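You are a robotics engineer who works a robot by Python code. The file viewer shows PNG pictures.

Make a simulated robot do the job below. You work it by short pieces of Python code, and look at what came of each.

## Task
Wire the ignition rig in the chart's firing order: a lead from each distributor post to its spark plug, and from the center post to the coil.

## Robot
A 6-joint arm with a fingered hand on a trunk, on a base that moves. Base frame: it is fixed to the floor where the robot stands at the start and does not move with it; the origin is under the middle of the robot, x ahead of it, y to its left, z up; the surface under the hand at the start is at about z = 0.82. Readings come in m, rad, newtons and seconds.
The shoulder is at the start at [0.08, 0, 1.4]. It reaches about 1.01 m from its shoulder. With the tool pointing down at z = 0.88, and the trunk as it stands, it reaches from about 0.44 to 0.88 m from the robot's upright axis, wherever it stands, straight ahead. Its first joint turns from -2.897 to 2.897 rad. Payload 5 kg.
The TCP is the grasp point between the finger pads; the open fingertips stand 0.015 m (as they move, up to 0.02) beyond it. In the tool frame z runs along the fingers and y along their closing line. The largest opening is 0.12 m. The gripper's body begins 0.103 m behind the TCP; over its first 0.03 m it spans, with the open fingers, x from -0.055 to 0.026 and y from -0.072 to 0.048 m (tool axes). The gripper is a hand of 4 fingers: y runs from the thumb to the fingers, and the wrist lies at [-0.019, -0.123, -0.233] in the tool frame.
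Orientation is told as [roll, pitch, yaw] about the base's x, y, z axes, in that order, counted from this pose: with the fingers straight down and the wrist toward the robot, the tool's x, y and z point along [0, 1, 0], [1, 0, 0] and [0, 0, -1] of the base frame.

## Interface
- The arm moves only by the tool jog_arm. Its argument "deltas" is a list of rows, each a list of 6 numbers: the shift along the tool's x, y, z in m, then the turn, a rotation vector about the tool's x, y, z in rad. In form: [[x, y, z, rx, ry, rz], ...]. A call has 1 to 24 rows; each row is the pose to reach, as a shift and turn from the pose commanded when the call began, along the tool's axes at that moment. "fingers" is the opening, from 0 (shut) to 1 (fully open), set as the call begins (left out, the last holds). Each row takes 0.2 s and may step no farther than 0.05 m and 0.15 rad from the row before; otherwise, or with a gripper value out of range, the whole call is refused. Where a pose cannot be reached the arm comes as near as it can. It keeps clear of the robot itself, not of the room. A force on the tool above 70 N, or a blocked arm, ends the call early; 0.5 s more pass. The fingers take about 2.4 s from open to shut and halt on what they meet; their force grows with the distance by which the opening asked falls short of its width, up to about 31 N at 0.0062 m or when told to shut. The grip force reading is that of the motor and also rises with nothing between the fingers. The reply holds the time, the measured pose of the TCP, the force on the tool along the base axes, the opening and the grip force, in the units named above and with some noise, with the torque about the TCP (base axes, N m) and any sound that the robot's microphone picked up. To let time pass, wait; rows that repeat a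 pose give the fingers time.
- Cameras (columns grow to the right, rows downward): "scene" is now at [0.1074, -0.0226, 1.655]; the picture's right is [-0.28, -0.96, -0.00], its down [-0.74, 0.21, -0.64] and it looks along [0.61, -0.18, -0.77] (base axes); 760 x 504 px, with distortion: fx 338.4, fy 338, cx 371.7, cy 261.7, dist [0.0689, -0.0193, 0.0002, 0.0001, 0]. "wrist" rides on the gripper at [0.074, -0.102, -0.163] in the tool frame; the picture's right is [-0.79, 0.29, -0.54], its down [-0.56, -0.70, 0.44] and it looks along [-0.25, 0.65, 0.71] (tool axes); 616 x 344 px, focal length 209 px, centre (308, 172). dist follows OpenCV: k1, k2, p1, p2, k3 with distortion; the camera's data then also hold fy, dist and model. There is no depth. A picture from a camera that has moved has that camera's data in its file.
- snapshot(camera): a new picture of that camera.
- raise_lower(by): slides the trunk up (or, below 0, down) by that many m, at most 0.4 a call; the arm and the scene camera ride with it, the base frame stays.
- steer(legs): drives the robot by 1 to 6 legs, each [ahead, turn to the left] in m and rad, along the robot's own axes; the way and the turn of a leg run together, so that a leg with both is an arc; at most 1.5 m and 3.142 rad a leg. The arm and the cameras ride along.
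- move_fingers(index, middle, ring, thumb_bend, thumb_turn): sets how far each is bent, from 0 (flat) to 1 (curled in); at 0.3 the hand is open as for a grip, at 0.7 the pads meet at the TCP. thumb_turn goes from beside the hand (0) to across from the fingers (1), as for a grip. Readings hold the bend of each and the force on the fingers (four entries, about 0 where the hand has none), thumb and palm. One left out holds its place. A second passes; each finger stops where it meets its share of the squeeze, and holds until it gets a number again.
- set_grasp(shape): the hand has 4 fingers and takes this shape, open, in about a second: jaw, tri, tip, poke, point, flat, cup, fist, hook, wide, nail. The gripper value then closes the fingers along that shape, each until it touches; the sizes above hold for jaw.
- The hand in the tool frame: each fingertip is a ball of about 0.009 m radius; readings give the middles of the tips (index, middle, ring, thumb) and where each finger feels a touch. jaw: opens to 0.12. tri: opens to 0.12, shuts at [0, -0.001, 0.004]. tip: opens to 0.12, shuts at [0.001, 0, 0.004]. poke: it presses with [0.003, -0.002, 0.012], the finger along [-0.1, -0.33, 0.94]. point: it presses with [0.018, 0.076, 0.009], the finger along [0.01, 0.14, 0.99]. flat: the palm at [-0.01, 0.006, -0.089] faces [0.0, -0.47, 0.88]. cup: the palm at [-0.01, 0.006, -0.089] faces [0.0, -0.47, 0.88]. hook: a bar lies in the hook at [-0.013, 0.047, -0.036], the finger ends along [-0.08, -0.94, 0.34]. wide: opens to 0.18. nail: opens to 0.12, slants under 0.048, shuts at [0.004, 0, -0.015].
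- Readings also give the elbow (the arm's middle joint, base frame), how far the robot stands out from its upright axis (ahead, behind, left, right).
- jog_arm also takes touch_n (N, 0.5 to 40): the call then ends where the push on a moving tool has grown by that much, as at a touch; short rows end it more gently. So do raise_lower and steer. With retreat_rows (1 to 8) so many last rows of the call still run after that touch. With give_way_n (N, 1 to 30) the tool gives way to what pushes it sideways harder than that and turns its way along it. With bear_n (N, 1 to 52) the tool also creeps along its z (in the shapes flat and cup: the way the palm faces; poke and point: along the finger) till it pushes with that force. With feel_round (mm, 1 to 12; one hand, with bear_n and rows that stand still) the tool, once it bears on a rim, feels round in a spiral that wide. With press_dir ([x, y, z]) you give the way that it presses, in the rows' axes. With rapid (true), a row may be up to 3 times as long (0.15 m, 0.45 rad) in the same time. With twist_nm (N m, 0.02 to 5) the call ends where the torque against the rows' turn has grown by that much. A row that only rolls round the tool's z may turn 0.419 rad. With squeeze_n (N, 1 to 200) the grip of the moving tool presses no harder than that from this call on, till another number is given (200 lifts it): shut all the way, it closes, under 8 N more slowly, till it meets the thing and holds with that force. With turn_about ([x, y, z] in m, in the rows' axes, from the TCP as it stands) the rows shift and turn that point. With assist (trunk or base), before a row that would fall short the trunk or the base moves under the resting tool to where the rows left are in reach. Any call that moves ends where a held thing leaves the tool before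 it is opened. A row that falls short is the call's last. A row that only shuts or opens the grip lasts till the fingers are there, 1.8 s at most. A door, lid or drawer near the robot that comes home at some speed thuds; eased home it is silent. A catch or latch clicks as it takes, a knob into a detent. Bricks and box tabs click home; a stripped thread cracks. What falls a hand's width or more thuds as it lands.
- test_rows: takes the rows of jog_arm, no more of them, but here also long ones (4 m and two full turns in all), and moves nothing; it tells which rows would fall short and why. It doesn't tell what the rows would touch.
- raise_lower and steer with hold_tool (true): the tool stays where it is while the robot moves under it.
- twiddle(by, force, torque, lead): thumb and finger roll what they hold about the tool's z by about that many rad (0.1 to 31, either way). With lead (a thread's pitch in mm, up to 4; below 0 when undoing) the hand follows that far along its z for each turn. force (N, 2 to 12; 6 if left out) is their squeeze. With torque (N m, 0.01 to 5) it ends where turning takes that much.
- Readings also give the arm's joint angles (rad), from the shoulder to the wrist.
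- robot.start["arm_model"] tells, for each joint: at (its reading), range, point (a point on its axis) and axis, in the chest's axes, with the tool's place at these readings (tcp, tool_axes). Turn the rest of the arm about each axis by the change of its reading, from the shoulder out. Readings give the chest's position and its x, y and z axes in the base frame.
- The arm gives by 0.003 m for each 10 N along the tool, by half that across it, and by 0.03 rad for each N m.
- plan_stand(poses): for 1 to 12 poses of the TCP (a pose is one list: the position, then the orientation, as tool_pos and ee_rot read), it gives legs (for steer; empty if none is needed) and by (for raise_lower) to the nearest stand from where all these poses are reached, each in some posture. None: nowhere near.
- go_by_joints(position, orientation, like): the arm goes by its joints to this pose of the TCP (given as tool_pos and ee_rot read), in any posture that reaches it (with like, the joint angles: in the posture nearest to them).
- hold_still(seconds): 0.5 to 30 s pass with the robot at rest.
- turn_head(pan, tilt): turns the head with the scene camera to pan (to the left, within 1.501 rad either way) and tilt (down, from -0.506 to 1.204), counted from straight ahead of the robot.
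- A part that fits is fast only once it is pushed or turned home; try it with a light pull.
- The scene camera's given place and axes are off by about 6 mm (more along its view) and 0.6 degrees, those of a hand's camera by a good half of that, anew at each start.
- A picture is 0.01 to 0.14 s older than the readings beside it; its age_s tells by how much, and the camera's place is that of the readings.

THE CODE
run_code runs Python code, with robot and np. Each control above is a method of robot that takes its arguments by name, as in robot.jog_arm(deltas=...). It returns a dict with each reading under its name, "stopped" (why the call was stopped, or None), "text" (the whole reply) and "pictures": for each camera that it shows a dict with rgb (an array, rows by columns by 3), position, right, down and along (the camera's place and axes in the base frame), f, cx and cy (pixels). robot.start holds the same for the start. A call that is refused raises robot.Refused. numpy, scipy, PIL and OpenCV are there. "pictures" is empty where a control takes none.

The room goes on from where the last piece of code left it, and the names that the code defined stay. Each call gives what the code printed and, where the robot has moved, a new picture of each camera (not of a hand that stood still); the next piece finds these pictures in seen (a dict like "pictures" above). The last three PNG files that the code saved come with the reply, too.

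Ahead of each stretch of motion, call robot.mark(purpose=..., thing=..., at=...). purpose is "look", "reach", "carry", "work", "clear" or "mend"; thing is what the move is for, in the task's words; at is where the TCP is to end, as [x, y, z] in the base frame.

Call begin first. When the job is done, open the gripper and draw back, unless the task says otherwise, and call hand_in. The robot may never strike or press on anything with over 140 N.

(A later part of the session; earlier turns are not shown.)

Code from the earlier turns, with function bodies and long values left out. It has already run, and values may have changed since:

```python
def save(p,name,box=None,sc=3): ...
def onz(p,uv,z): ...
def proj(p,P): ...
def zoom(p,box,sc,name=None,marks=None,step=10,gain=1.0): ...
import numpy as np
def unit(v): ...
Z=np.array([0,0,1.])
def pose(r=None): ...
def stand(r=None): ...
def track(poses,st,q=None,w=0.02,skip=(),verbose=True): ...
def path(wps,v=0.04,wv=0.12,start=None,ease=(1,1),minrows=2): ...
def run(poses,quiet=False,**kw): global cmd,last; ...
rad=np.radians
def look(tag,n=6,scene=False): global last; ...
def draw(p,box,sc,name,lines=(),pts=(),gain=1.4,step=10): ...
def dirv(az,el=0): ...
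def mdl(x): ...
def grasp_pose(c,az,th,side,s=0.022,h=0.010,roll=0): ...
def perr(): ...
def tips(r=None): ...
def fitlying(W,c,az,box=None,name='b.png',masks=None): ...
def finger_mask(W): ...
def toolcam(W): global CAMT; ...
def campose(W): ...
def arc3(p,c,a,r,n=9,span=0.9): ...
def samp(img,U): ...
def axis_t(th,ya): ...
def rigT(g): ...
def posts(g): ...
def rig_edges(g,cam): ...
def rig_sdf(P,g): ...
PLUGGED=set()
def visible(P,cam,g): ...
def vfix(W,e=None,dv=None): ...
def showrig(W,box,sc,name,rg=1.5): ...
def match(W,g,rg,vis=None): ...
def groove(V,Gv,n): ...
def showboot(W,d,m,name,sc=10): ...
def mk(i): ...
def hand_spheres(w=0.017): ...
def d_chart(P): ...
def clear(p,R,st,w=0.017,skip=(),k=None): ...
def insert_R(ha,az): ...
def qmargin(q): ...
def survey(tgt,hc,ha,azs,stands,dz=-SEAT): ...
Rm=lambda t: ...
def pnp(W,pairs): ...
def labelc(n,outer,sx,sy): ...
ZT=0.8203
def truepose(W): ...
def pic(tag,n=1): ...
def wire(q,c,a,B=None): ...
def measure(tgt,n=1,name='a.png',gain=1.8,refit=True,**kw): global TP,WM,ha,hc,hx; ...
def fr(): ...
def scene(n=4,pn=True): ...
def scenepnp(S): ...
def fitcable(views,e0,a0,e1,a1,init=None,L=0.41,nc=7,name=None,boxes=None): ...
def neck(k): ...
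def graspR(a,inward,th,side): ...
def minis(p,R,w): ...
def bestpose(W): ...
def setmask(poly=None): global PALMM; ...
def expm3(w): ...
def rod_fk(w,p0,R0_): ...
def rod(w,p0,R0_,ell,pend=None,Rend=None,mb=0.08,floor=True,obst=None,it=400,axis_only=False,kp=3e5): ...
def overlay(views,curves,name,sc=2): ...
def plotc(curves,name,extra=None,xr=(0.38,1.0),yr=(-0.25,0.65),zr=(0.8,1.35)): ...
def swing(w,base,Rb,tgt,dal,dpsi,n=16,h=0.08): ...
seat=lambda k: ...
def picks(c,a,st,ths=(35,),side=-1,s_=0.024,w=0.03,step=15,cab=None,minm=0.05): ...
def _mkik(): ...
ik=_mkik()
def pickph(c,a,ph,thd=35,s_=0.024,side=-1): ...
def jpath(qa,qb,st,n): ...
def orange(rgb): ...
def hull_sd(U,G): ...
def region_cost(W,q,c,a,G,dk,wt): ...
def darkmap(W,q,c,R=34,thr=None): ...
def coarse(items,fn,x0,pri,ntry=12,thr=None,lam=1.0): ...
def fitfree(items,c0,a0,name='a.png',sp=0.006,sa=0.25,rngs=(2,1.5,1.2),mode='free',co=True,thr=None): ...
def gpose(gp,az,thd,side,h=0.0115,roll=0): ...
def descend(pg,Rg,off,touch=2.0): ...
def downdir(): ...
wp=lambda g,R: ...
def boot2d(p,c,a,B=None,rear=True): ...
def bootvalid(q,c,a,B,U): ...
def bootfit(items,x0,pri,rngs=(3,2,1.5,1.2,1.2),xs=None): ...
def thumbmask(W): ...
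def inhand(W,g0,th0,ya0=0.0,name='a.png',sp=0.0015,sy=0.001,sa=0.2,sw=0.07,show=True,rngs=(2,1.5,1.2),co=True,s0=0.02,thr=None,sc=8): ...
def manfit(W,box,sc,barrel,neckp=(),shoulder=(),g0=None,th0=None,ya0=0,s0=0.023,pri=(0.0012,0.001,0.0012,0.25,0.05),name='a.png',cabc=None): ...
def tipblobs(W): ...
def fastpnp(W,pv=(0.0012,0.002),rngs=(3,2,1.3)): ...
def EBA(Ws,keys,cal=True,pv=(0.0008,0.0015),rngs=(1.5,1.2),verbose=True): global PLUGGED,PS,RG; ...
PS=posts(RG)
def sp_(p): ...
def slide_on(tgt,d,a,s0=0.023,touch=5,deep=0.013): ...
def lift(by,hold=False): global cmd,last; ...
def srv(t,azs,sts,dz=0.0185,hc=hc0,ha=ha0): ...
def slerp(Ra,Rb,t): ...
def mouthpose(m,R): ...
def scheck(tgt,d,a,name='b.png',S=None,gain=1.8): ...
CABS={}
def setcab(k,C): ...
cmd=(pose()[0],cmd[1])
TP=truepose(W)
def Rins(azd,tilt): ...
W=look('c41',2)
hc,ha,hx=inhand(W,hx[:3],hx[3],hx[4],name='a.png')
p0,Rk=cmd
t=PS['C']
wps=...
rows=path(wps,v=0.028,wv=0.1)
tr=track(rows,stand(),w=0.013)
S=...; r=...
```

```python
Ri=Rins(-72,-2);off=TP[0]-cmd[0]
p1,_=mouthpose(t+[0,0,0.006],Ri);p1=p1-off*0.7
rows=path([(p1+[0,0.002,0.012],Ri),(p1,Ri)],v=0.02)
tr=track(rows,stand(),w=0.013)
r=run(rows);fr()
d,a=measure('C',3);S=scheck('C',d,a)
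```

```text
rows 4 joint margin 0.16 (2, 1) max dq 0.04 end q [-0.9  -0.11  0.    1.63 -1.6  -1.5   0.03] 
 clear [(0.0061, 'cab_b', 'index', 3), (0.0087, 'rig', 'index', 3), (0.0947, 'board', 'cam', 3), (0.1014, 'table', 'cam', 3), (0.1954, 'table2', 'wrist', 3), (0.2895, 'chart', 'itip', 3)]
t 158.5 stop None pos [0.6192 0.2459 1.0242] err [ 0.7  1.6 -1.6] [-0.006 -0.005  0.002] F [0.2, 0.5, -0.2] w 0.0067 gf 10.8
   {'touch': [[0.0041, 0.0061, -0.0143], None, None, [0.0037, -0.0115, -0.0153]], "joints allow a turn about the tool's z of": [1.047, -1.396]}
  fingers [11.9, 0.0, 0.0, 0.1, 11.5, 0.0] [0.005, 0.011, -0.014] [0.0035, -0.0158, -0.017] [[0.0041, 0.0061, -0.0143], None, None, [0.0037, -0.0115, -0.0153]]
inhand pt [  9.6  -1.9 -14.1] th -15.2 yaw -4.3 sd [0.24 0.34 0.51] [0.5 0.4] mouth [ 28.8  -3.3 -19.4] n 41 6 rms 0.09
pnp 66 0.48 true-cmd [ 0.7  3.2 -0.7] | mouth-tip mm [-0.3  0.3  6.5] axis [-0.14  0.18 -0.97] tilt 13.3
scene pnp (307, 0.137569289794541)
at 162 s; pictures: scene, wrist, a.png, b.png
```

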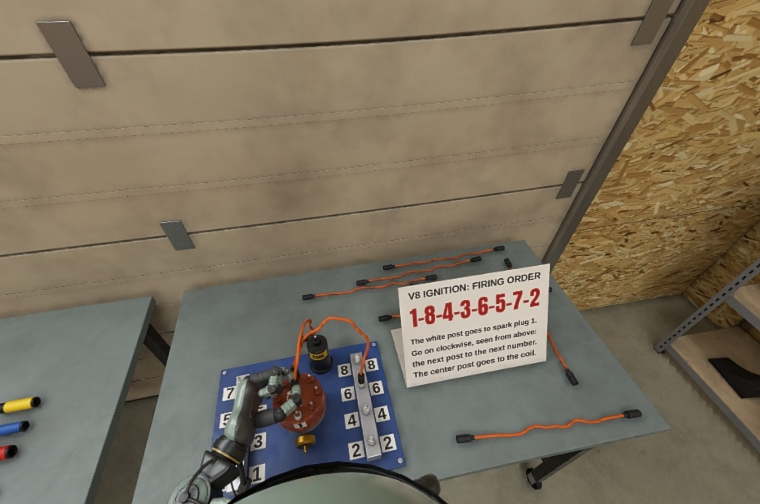

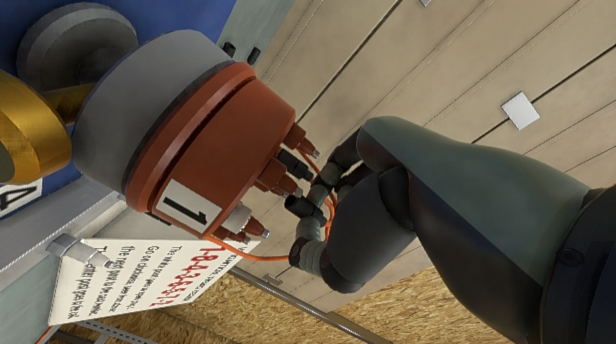

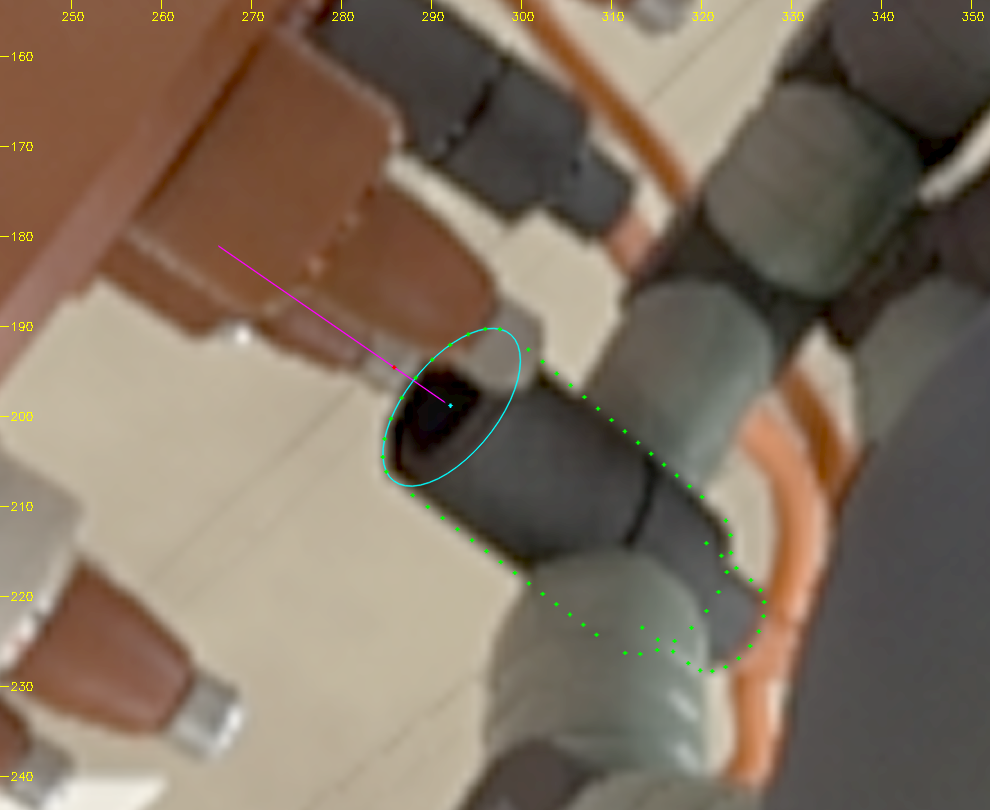

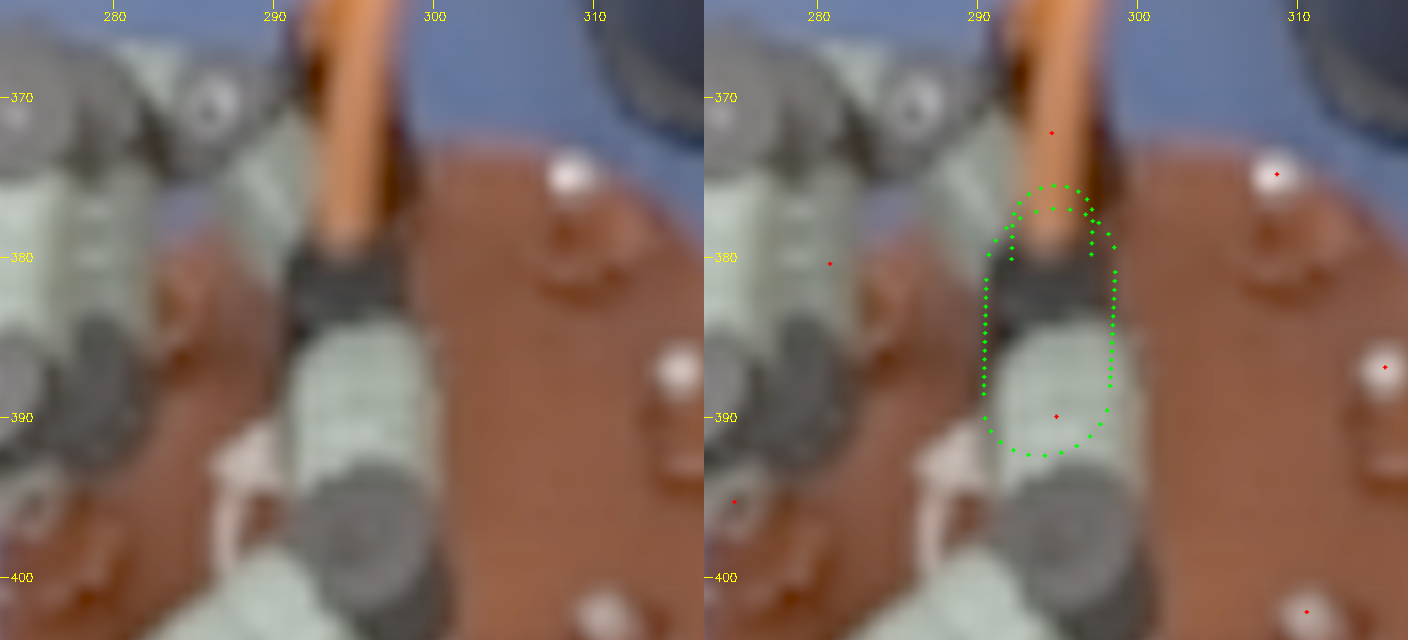

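```python
pb=cmd[0]-d
r=slide_on('C',d,a,s0=0.024);print('depth',(pb-pose()[0])*1000)
d2,a2=measure('C',2)
```

```text
t 163.7 stop stopped in row 7: the force on the tool changed by as much as was asked; the commanded pose now lies on the row's line, as far along as the tool got pos [0.6181 0.2454 1.0098] err [0. 0. 0.] [-0.005 -0.003  0.003] F [0.6, -1.6, -1.9] w 0.0076 gf 19.0
   {'touch': [[0.0044, 0.007, -0.0147], None, None, [0.0046, -0.0101, -0.0158]], "joints allow a turn about the tool's z of": [1.047, -1.571], 'stopped in row 7': "the force on the tool changed by as much as was asked; the commanded pose now lies on the row's line, as far along as the tool got"}
  fingers [19.0, 0.0, 0.1, 0.1, 19.1, 0.0] [0.0051, 0.0119, -0.0145] [0.005, -0.0156, -0.0162] [[0.0044, 0.007, -0.0147], None, None, [0.0046, -0.0101, -0.0158]]
depth [ 0.6489 -1.3831  9.4273]
inhand pt [  8.1  -1.4 -14.3] th -21.9 yaw -8.9 sd [0.46 0.57 0.89] [0.8 0.5] mouth [ 26.5  -4.5 -21.7] n 28 1 rms 0.09
pnp 44 0.48 true-cmd [-0.9  2.8  2.8] | mouth-tip mm [-4.1  3.  -3.6] axis [-0.25  0.27 -0.93] tilt 21.3
at 164 s; pictures: scene, wrist, a.png
```

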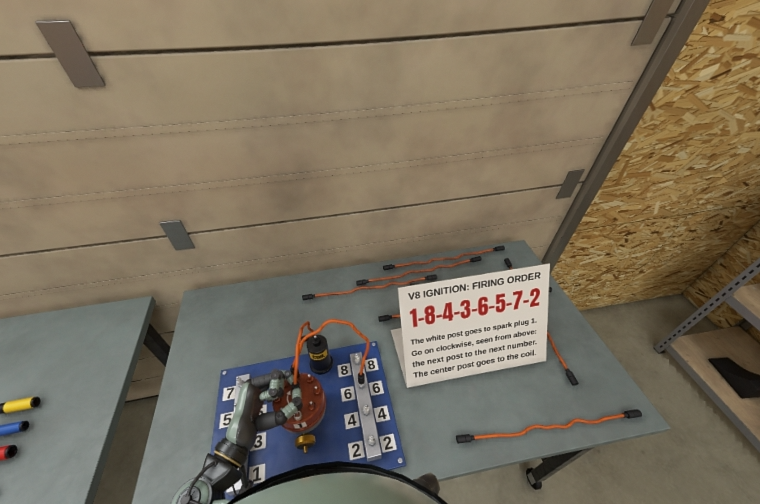

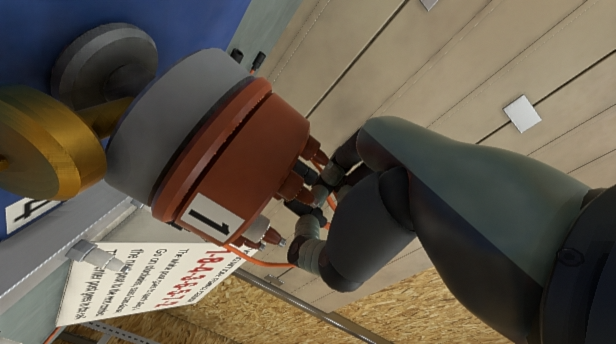

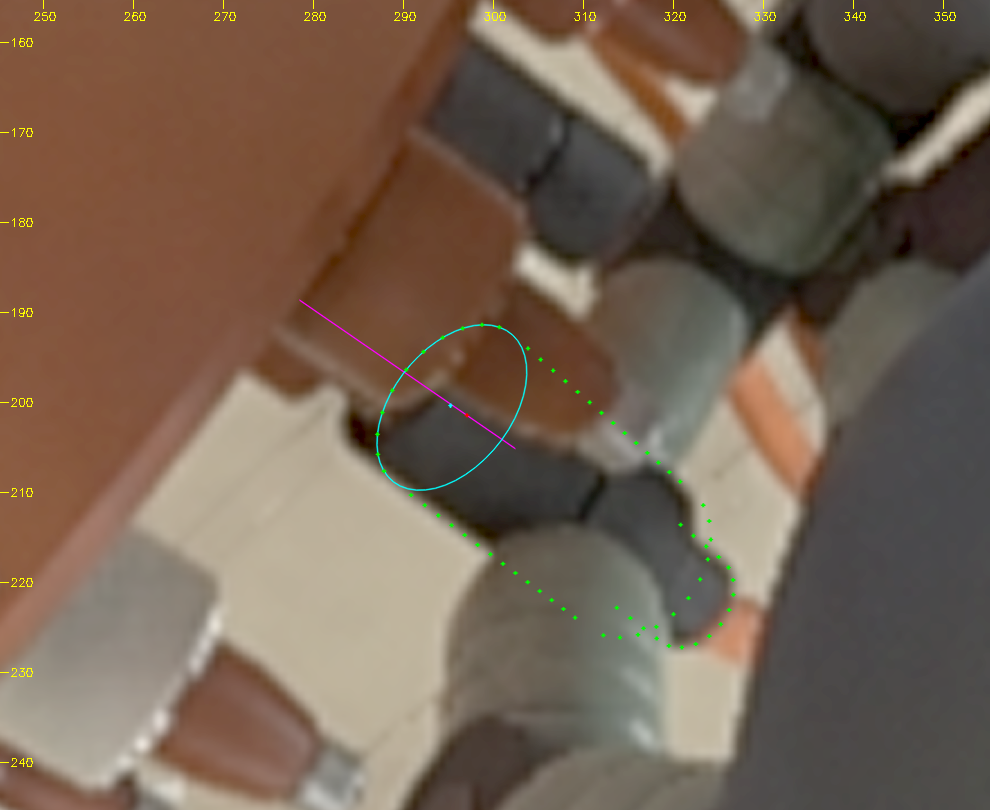

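```python
p0,Rk=cmd;ln=np.array([-0.0005,0.0015,0])
r=run([(p0-[0,0,z]+ln*min(1,z/0.006),Rk) for z in(0.003,0.006,0.009,0.012,0.014)],touch_n=17,squeeze_n=22);fr();print(r.get('heard'),'depth',(pb-pose()[0])*1000,r['ft_torque'])
hx=np.array([0.0095,-0.002,-0.0148,rad(-4),0]);ha=axis_t(hx[3],0);hc=hx[:3]+ha*0.02
d2,a2=measure('C',2,refit=False)
```

```text
t 165.3 stop stopped in row 5: the force on the tool changed by as much as was asked; the commanded pose now lies on the row's line, as far along as the tool got pos [0.6167 0.2478 1.0053] err [0. 0. 0.] [-0.003  0.001  0.002] F [0.0, -1.2, -8.0] w 0.0067 gf 22.5
   {'touch': [[0.0048, 0.0069, -0.015], None, None, [0.0029, -0.0094, -0.0168]], "joints allow a turn about the tool's z of": [1.047, -1.571], 'stopped in row 5': "the force on the tool changed by as much as was asked; the commanded pose now lies on the row's line, as far along as the tool got"}
  fingers [20.8, 0.0, 0.0, 0.1, 21.0, 0.1] [0.0051, 0.0111, -0.0142] [0.0029, -0.0145, -0.0186] [[0.0048, 0.0069, -0.015], None, None, [0.0029, -0.0094, -0.0168]]
None depth [ 2.0489 -3.7831 13.9273] [-0.14, -0.04, -0.04]
pnp 33 0.28 true-cmd [0.7 1.8 0.7] | mouth-tip mm [  0.1  -0.1 -12.9] axis [-0.01  0.03 -1.  ] tilt 1.7
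at 165 s; pictures: scene, wrist, a.png
```

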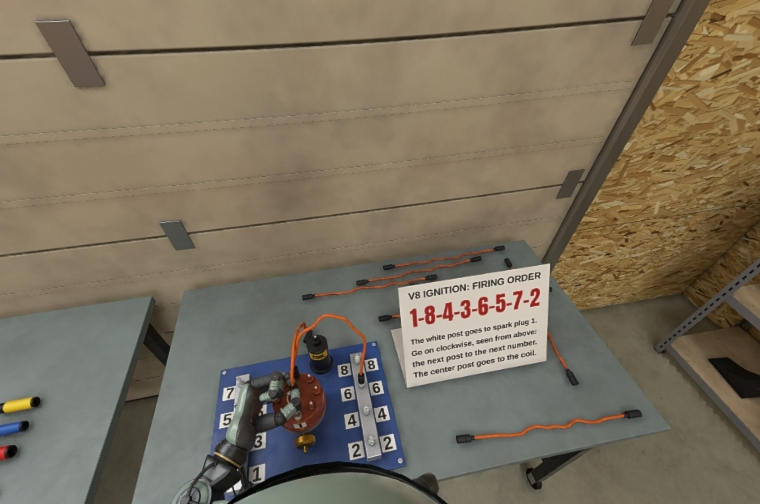

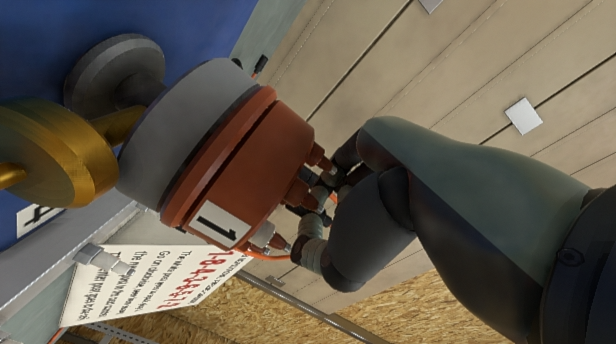

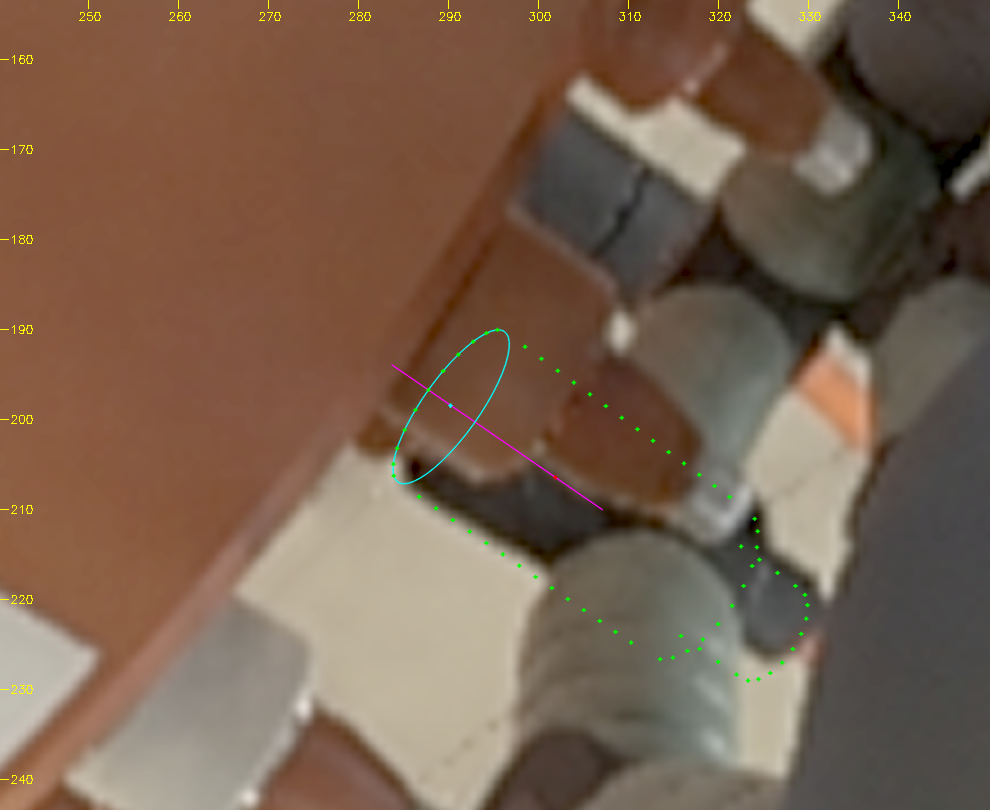

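```python
p0,Rk=cmd
r=run([(p0-[0,0,z],Rk) for z in(0.003,0.006,0.008,0.010,0.0115,0.0115)],touch_n=31,squeeze_n=26);fr();print(r.get('heard'),'depth',(pb-pose()[0])*1000,r['ft_torque'])
d2,a2=measure('C',2,refit=False)
```

```text
t 166.7 stop None pos [0.6175 0.2515 0.9997] err [0.8 3.7 5.9] [-0.001 -0.01   0.003] F [4.2, -0.3, 10.7] w 0.0049 gf 25.8
   {'touch': [[0.0039, 0.0072, -0.0153], None, None, [-0.0002, -0.008, -0.0165]], "joints allow a turn about the tool's z of": [1.047, -1.571]}
  fingers [21.7, 0.0, 0.1, 0.0, 21.2, 0.0] [0.0049, 0.0107, -0.0135] [-0.0017, -0.0128, -0.0189] [[0.0039, 0.0072, -0.0153], None, None, [-0.0002, -0.008, -0.0165]]
None depth [ 1.2489 -7.4831 19.5273] [0.13, -0.03, -0.04]
pnp 29 0.22 true-cmd [2.1 4.7 8.2] | mouth-tip mm [  1.7   2.9 -16.9] axis [-0.    0.03 -1.  ] tilt 1.9
at 167 s; pictures: scene, wrist, a.png
```

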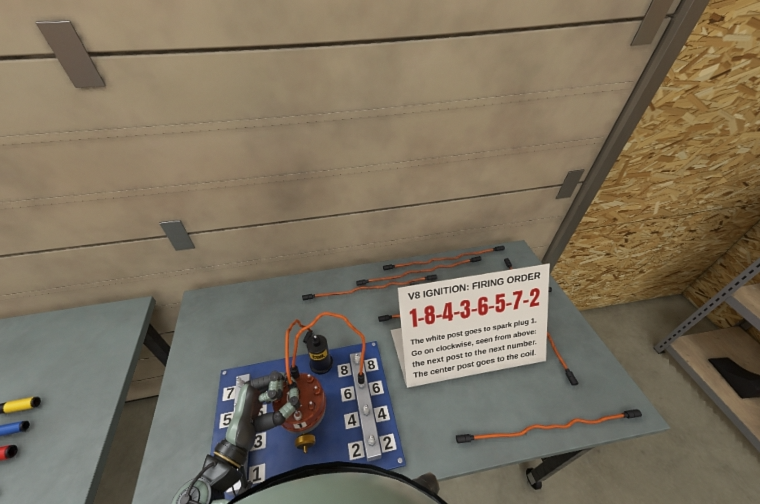

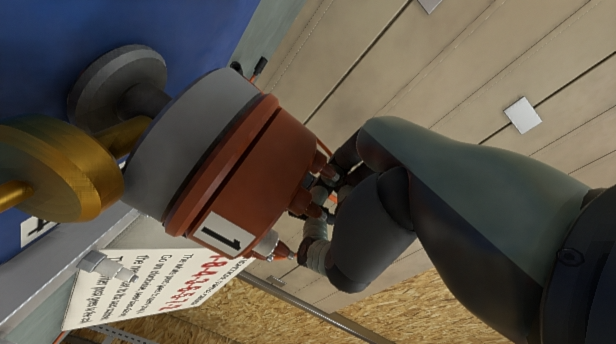

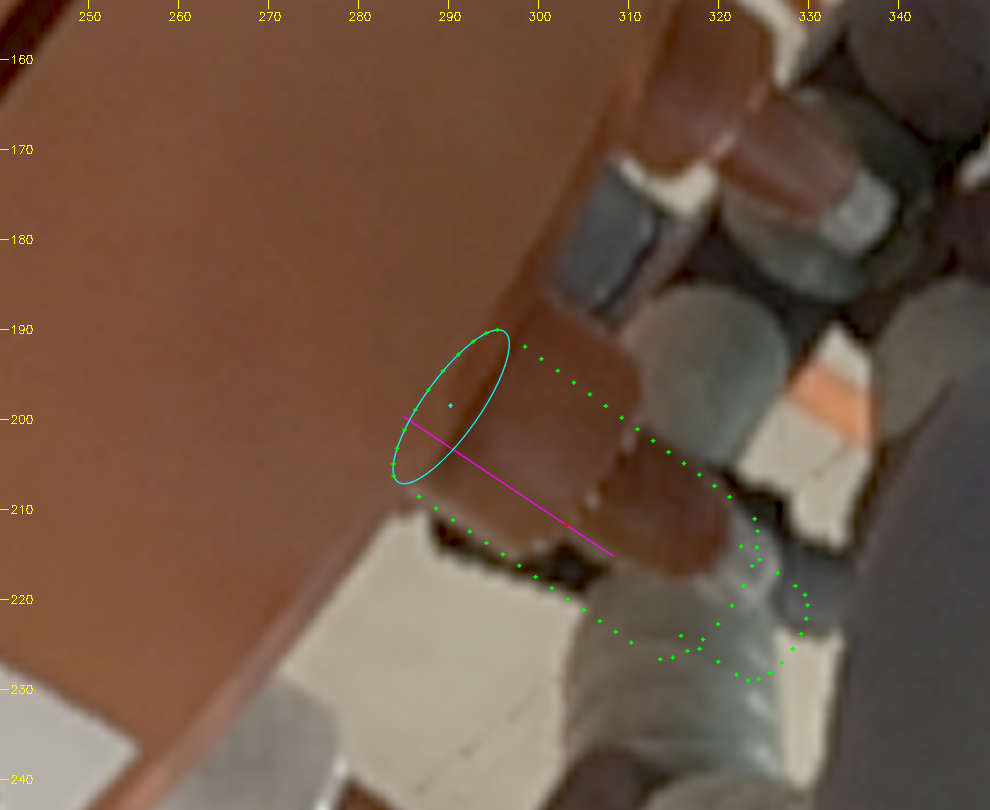

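```python
p0,Rk=cmd
robot.mark(purpose="mend",thing="lead boot on the centre post",at=list(map(float,PS['C']+[0.005,-0.015,0.02])))
r=run([(p0+[-0.001,-0.001,0.004],Rk),(p0+[-0.001,-0.002,0.008],Rk)]);fr()
R1=Rins(-70,15);PIN=np.array([0.004,-0.002,-0.0148])
p1=PS['C']+[0,-0.002,0.0275]-R1@PIN
r=run([cmd,cmd]+path([(p1,R1)],v=0.01,wv=0.1),fingers=0.17);fr()
W=look('c44',4);W44=W;print(bestpose(W)[1]);TP=truepose(W);print((TP[0]-cmd[0])*1000,(TP[0]+TP[1]@PIN-PS['C'])*1000)
S=scene();scenepnp(S);S44=S
c_,a_=fitfree([W,S],PS['C']-[0,0,0.013],unit([0.001,0,-1]),name='a.png',sp=0.001,sa=0.1,co=False);print((c_-PS['C'])*1000)
```

```text
t 167.5 stop None pos [0.6169 0.248  1.0028] err [1.2 2.2 1. ] [ 0.    -0.002  0.003] F [2.9, 0.0, -5.8] w 0.0053 gf 26.4
   {'touch': [[0.0056, 0.0075, -0.0148], None, None, [0.0005, -0.0085, -0.0168]], "joints allow a turn about the tool's z of": [1.047, -1.571], 'heard': 'snap'}
  fingers [26.8, 0.0, 0.0, 0.1, 21.8, 0.0] [0.0049, 0.0107, -0.0135] [0.0007, -0.0126, -0.0183] [[0.0056, 0.0075, -0.0148], None, None, [0.0005, -0.0085, -0.0168]]
t 170.5 stop None pos [0.6166 0.2487 1.0171] err [-1.2  1.1  0.7] [ 0.002 -0.005  0.002] F [0.1, -0.9, 0.2] w 0.0214 gf 0.1
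   {"joints allow a turn about the tool's z of": [1.222, -1.396]}
  fingers [0.0, 0.0, 0.0, 0.0, 0.1, 0.1] [0.0041, 0.0205, -0.0134] [0.0031, -0.0196, -0.0173] None
87
[-0.9473  1.6921  1.2928] [-0.9734 -0.3216 28.7755]
boot mouth [0.6089 0.2641 0.9753] axis [-0.13    0.0085 -0.9915] az 176.3 el -82.5 sd [0.2 0.2 0.1] [0.5 0.6] n [48, 13] rms 0.18
[ -1.8238   0.7832 -13.5322]
at 170 s; pictures: scene, wrist, a.png
```

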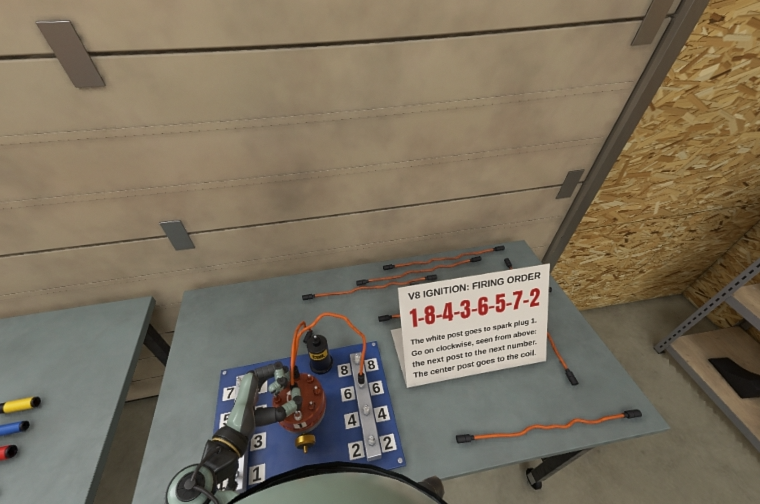

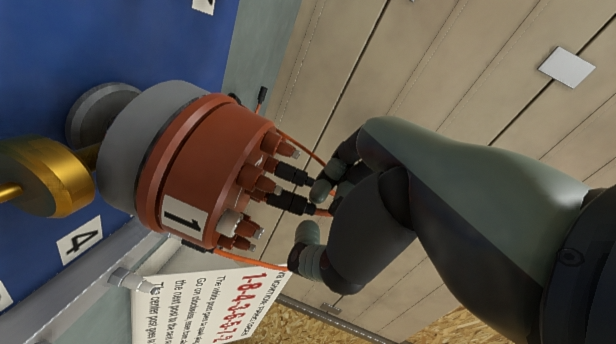

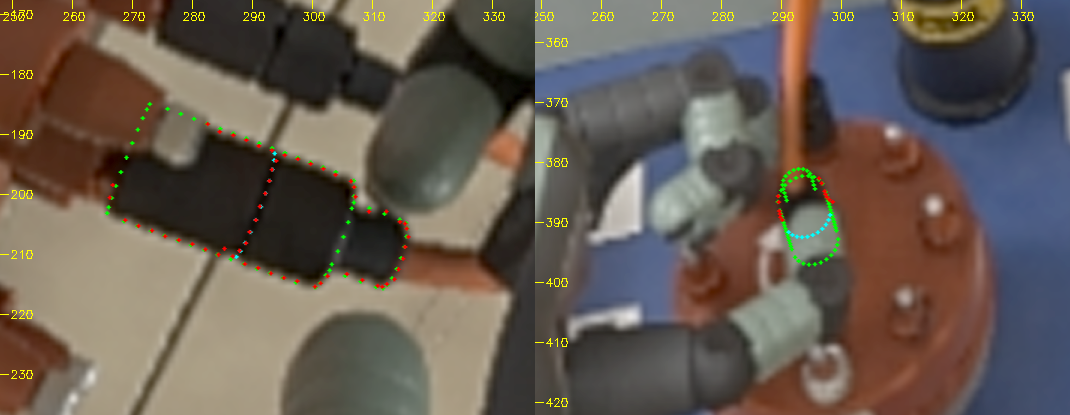

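```python
p0,Rk=cmd;p1=p0+[0.0022,0,-0.002]
r=run([(p1,Rk)]*3,fingers=0,squeeze_n=12);fr()
W=look('c45',2);zoom(W,(250,165,340,240),10,'b.png',gain=1.8)
r=run([(p1+[-0.001*min(1,z/0.005),0,-z],Rk) for z in(0.003,0.006,0.009,0.011,0.011)],touch_n=20);fr();print(r.get('heard'),r['ft_torque'])
W=look('c46',4);W46=W;print(bestpose(W)[1]);TP=truepose(W);print((TP[0]-cmd[0])*1000,(TP[0]+TP[1]@PIN-PS['C'])*1000)
zoom(W,(250,165,340,240),10,'c.png',gain=1.8)
c_,a_=fitfree([W],PS['C']-[0,0,0.015],unit([0.001,0,-1]),name='a.png',sp=0.001,sa=0.1,co=False);print((c_-PS['C'])*1000)
```

```text
t 171.5 stop None pos [0.6195 0.2481 1.0156] err [-0.5  0.5  1.2] [-0.003 -0.007  0.002] F [-0.1, 0.2, 0.3] w 0.0073 gf 4.2
   {'mean force': [0.4, 0.16, 0.14], 'touch': [[0.0053, 0.0045, -0.0154], None, None, [0.0063, -0.0068, -0.0137]], "joints allow a turn about the tool's z of": [1.222, -1.396]}
  fingers [1.2, 0.0, 0.1, 0.1, 1.2, 0.1] [0.0047, 0.0123, -0.0154] [0.0031, -0.0154, -0.0165] [[0.0053, 0.0045, -0.0154], None, None, [0.0063, -0.0068, -0.0137]]
t 173.1 stop stopped in row 5: the force on the tool changed by as much as was asked; the commanded pose now lies on the row's line, as far along as the tool got pos [0.6201 0.249  1.0116] err [0. 0. 0.] [ 0.01  -0.019 -0.001] F [0.4, -1.0, 4.7] w 0.0048 gf 11.8
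   {'touch': [[0.0078, 0.0054, -0.0149], None, None, [0.0048, -0.0061, -0.0141]], "joints allow a turn about the tool's z of": [1.222, -1.396], 'stopped in row 5': "the force on the tool changed by as much as was asked; the commanded pose now lies on the row's line, as far along as the tool got"}
  fingers [12.3, 0.0, 0.1, 0.0, 8.4, 0.1] [0.0062, 0.01, -0.0149] [0.0019, -0.0136, -0.0166] [[0.0078, 0.0054, -0.0149], None, None, [0.0048, -0.0061, -0.0141]]
None [0.06, -0.03, -0.01]
94
[0.1897 1.591  2.0392] [ 2.5009  0.9738 24.7851]
boot mouth [0.6103 0.2634 0.9744] axis [-0.0701 -0.084  -0.994 ] az -129.8 el -83.7 sd [0.5 0.4 0.2] [0.8 0.9] n [38] rms 0.19
[ -0.423    0.05   -14.4699]
at 173 s; pictures: scene, wrist, b.png, c.png, a.png
```

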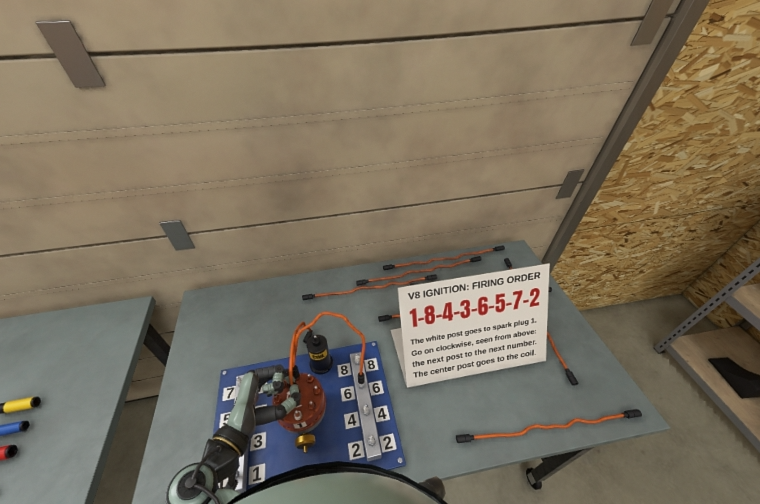

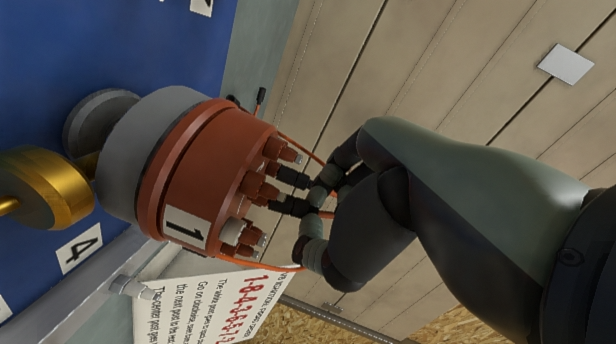

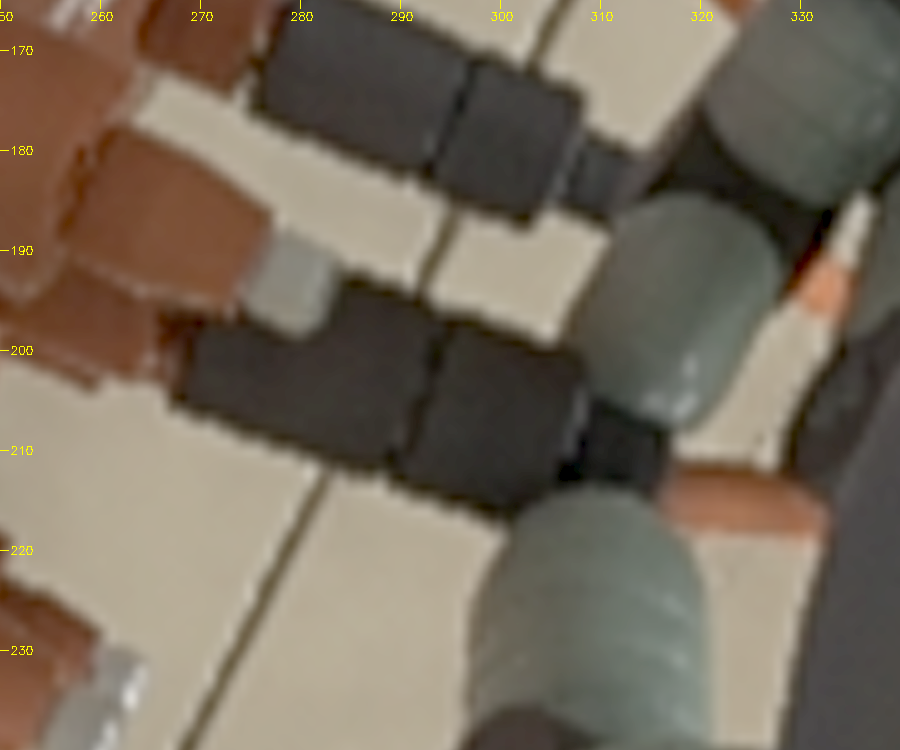

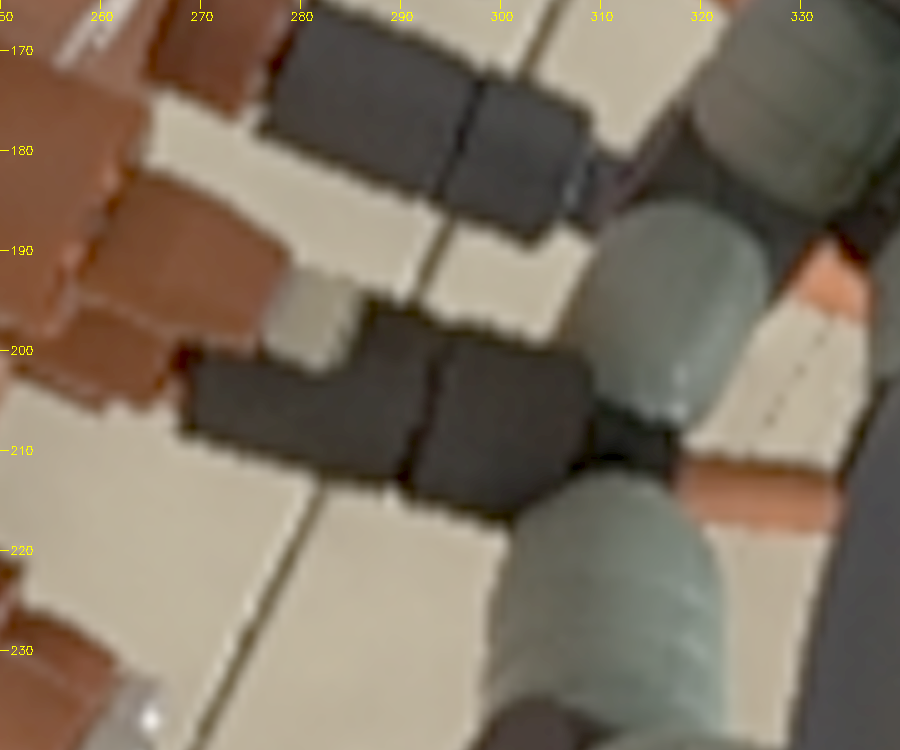

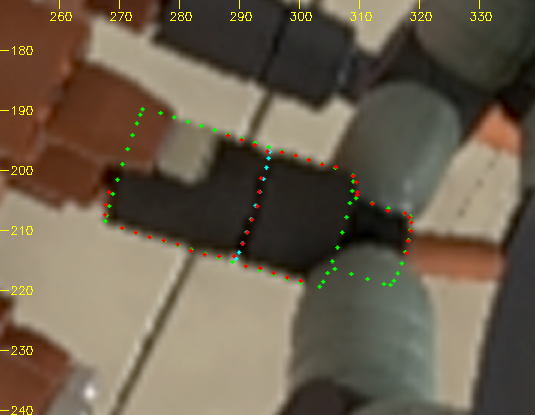

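```python
c4,a4=fitfree([W46],PS['P4']-[0,0,0.0155],unit([0.001,0,-1]),name=None,sp=0.001,sa=0.1,co=False);print((c4-PS['P4'])*1000)
PLUGGED.add('C')
p0,Rk=cmd;zt=Rk[:,2];R1=Rins(-80,25)
robot.mark(purpose="clear",thing="lead on the centre post",at=[0.66,0.38,1.07])
rows=[(p0+[0,0,0.002],Rk),(p0+[0,0,0.004],Rk)]+path([(p0-zt*0.03+[0,0,0.012],Rk),(p0-zt*0.075+[0.005,0,0.025],Rins(-73,18)),([0.645,0.39,1.07],R1)],start=(p0+[0,0,0.004],Rk),v=0.028)
tr=track(rows,stand(),w=0.022)
r=run(rows,fingers=0.2);fr()
W=look('r47',3);W47=W;print(bestpose(W)[1]);S=scene();scenepnp(S);S47=S;save(S,'b.png',box=(200,270,420,440),sc=6);save(W,'a.png',sc=2)
```

```text
boot mouth [0.6557 0.2638 0.9682] axis [-0.063  -0.0044 -0.998 ] az -176.0 el -86.4 sd [0.7 0.4 0.2] [1.2 1.8] n [45] rms 0.25
[ -1.1218   0.3477 -14.8134]
rows 11 joint margin 0.13 (2, 1) max dq 0.08 end q [-0.98  0.27  0.    1.62 -1.27 -1.78  0.01] 
 clear [(0.0014, 'rig', 'ttip', 0), (0.0088, 'cab_b', 'index', 1), (0.1366, 'board', 'cam', 0), (0.1393, 'table2', 'cam', 10), (0.1433, 'table', 'cam', 0), (0.2929, 'chart', 'ttip', 0)]
t 175.7 stop None pos [0.6432 0.3893 1.0726] err [-1.8 -0.7  2.6] [ 0.003 -0.015  0.002] F [-0.2, 0.6, -0.6] w 0.0247 gf 0.1
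   {"joints allow a turn about the tool's z of": [0.873, -0.873]}
  fingers [0.0, 0.1, 0.0, 0.1, 0.0, 0.1] [0.0045, 0.0209, -0.0152] [0.0036, -0.0227, -0.0158] None
186
at 176 s; pictures: scene, wrist, b.png, a.png
```

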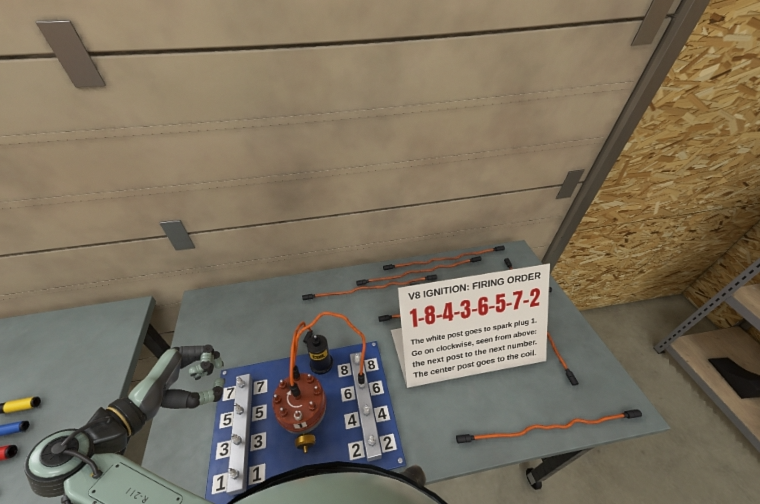

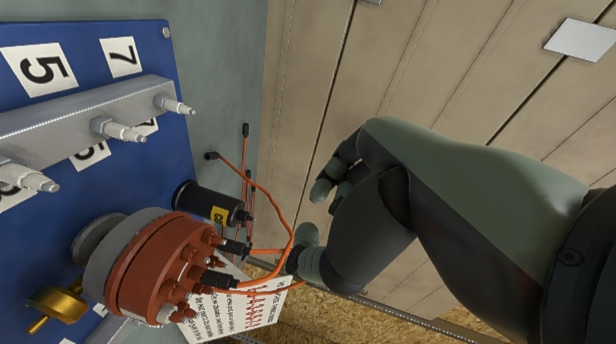

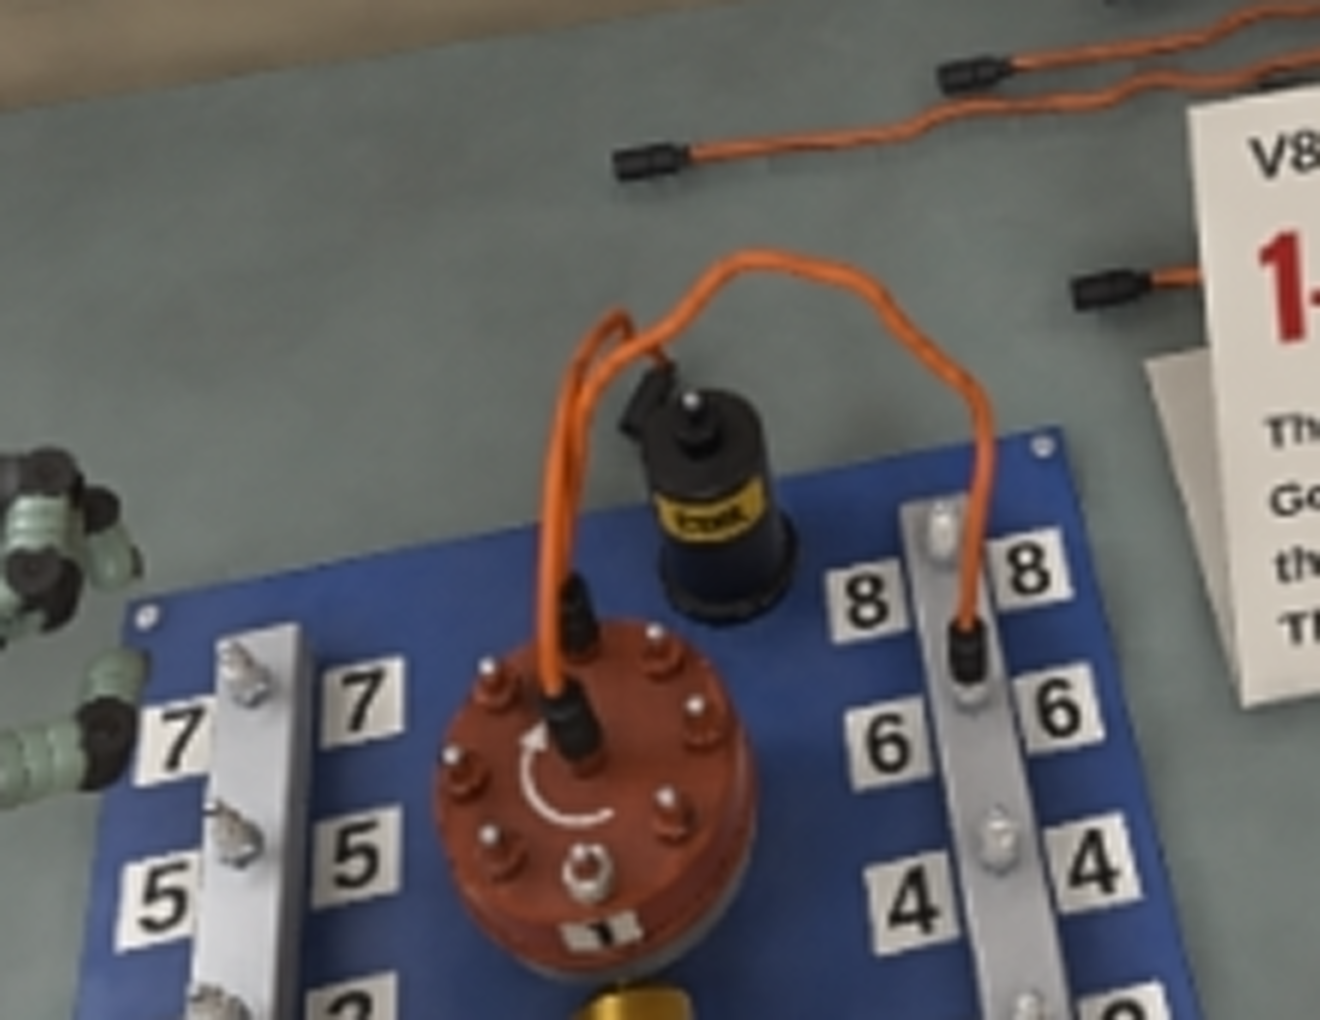

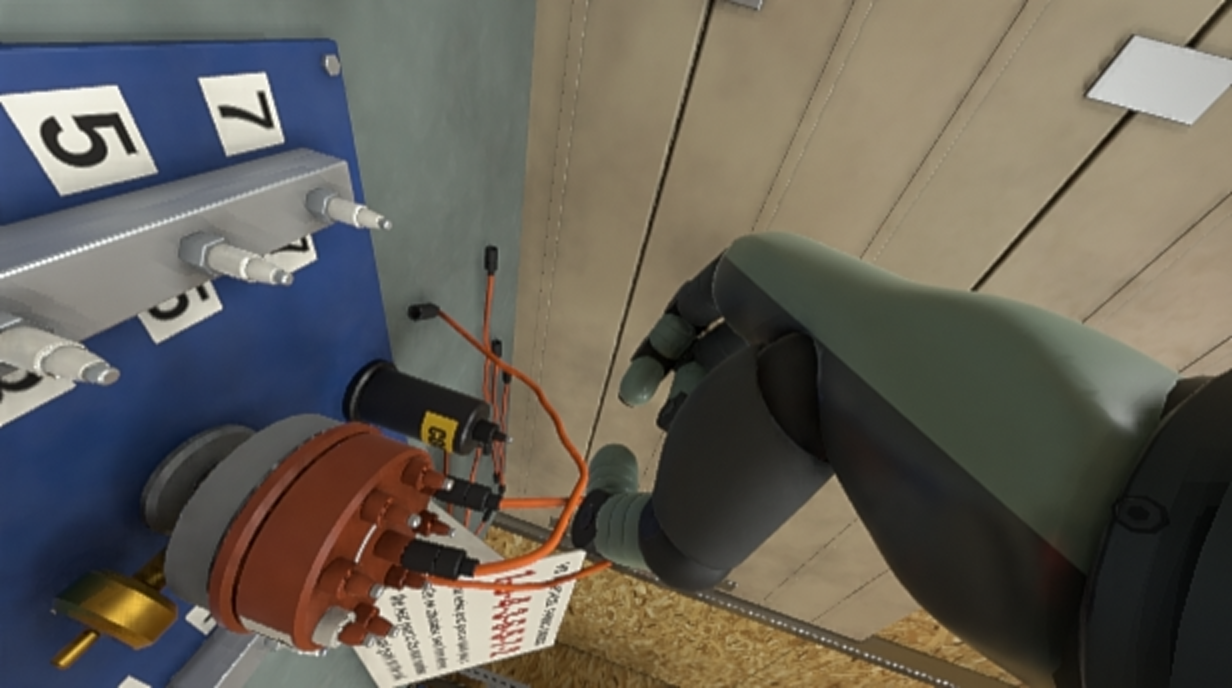

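```python
qs,qw=vfix(S47),vfix(W47)
m0=onz(qs,(305,341),ZT+0.0087);n0=onz(qs,(311,331),ZT+0.0087);print(m0,n0,proj(qw,m0),proj(qw,n0))
c,a=fitfree([W47,S47],m0,unit(m0-n0),name='a.png',mode='free',sp=0.005,sa=0.3);cF2,aF2=c,a
for k in('C','P4'):
    c_,a_=fitfree([W47,S47],PS[k]-[0,0,0.015],unit([0.001,0,-1]),name=None,sp=0.001,sa=0.1,co=False);print(k,(c_-PS[k])*1000)
def neck(k): return PS[k]+[0,0,(-0.018 if k[0]=='S' else -0.015)+0.0423]
CA=fitcable([W47,S47],neck('C'),-Z,c-a*0.0423,unit([0.4,0,-1]),init=np.array([[0.62,0.265,1.06],[0.66,0.27,1.085],[0.71,0.27,1.07],[0.76,0.26,1.04],[0.8,0.25,0.99],[0.83,0.24,0.94],[0.85,0.23,0.89]]),name='b.png');print(np.round(CA[::5],3))
setcab('a',CA);setcab('b',fitcable([W47,S47],neck('S6'),-Z,neck('P4'),-Z,init=CABS['b'][[10,17,23,30,36,43,49]]))
```

```text
[0.8323 0.251  0.829 ] [0.8642 0.2303 0.829 ] [207.3174 155.6198] [216.5825 155.5795]
boot mouth [0.8308 0.2512 0.8298] axis [-0.8705  0.4897  0.0495] az 150.6 el 2.8 sd [0.3 0.2 0.3] [0.6 0.9] n [44, 38] rms 0.09
boot mouth [0.6104 0.2634 0.9752] axis [-0.0944 -0.0507 -0.9942] az -151.7 el -83.8 sd [0.1 0.1 0.1] [0.6 0.4] n [58, 42] rms 0.16
C [ -0.3081   0.0558 -13.6376]
boot mouth [0.6567 0.2635 0.9688] axis [-0.0667  0.0042 -0.9978] az 176.4 el -86.2 sd [0.1 0.2 0.1] [0.9 0.6] n [48, 24] rms 0.09
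P4 [ -0.086    0.1153 -14.2272]
[[0.611 0.263 1.016]
 [0.616 0.261 1.049]
 [0.64  0.259 1.061]
 [0.677 0.256 1.055]
 [0.711 0.248 1.049]
 [0.742 0.241 1.036]
 [0.769 0.241 1.012]
 [0.788 0.249 0.981]
 [0.804 0.244 0.949]
 [0.823 0.232 0.92 ]
 [0.846 0.227 0.892]
 [0.86  0.229 0.857]]
at 176 s; pictures: a.png, b.png
```

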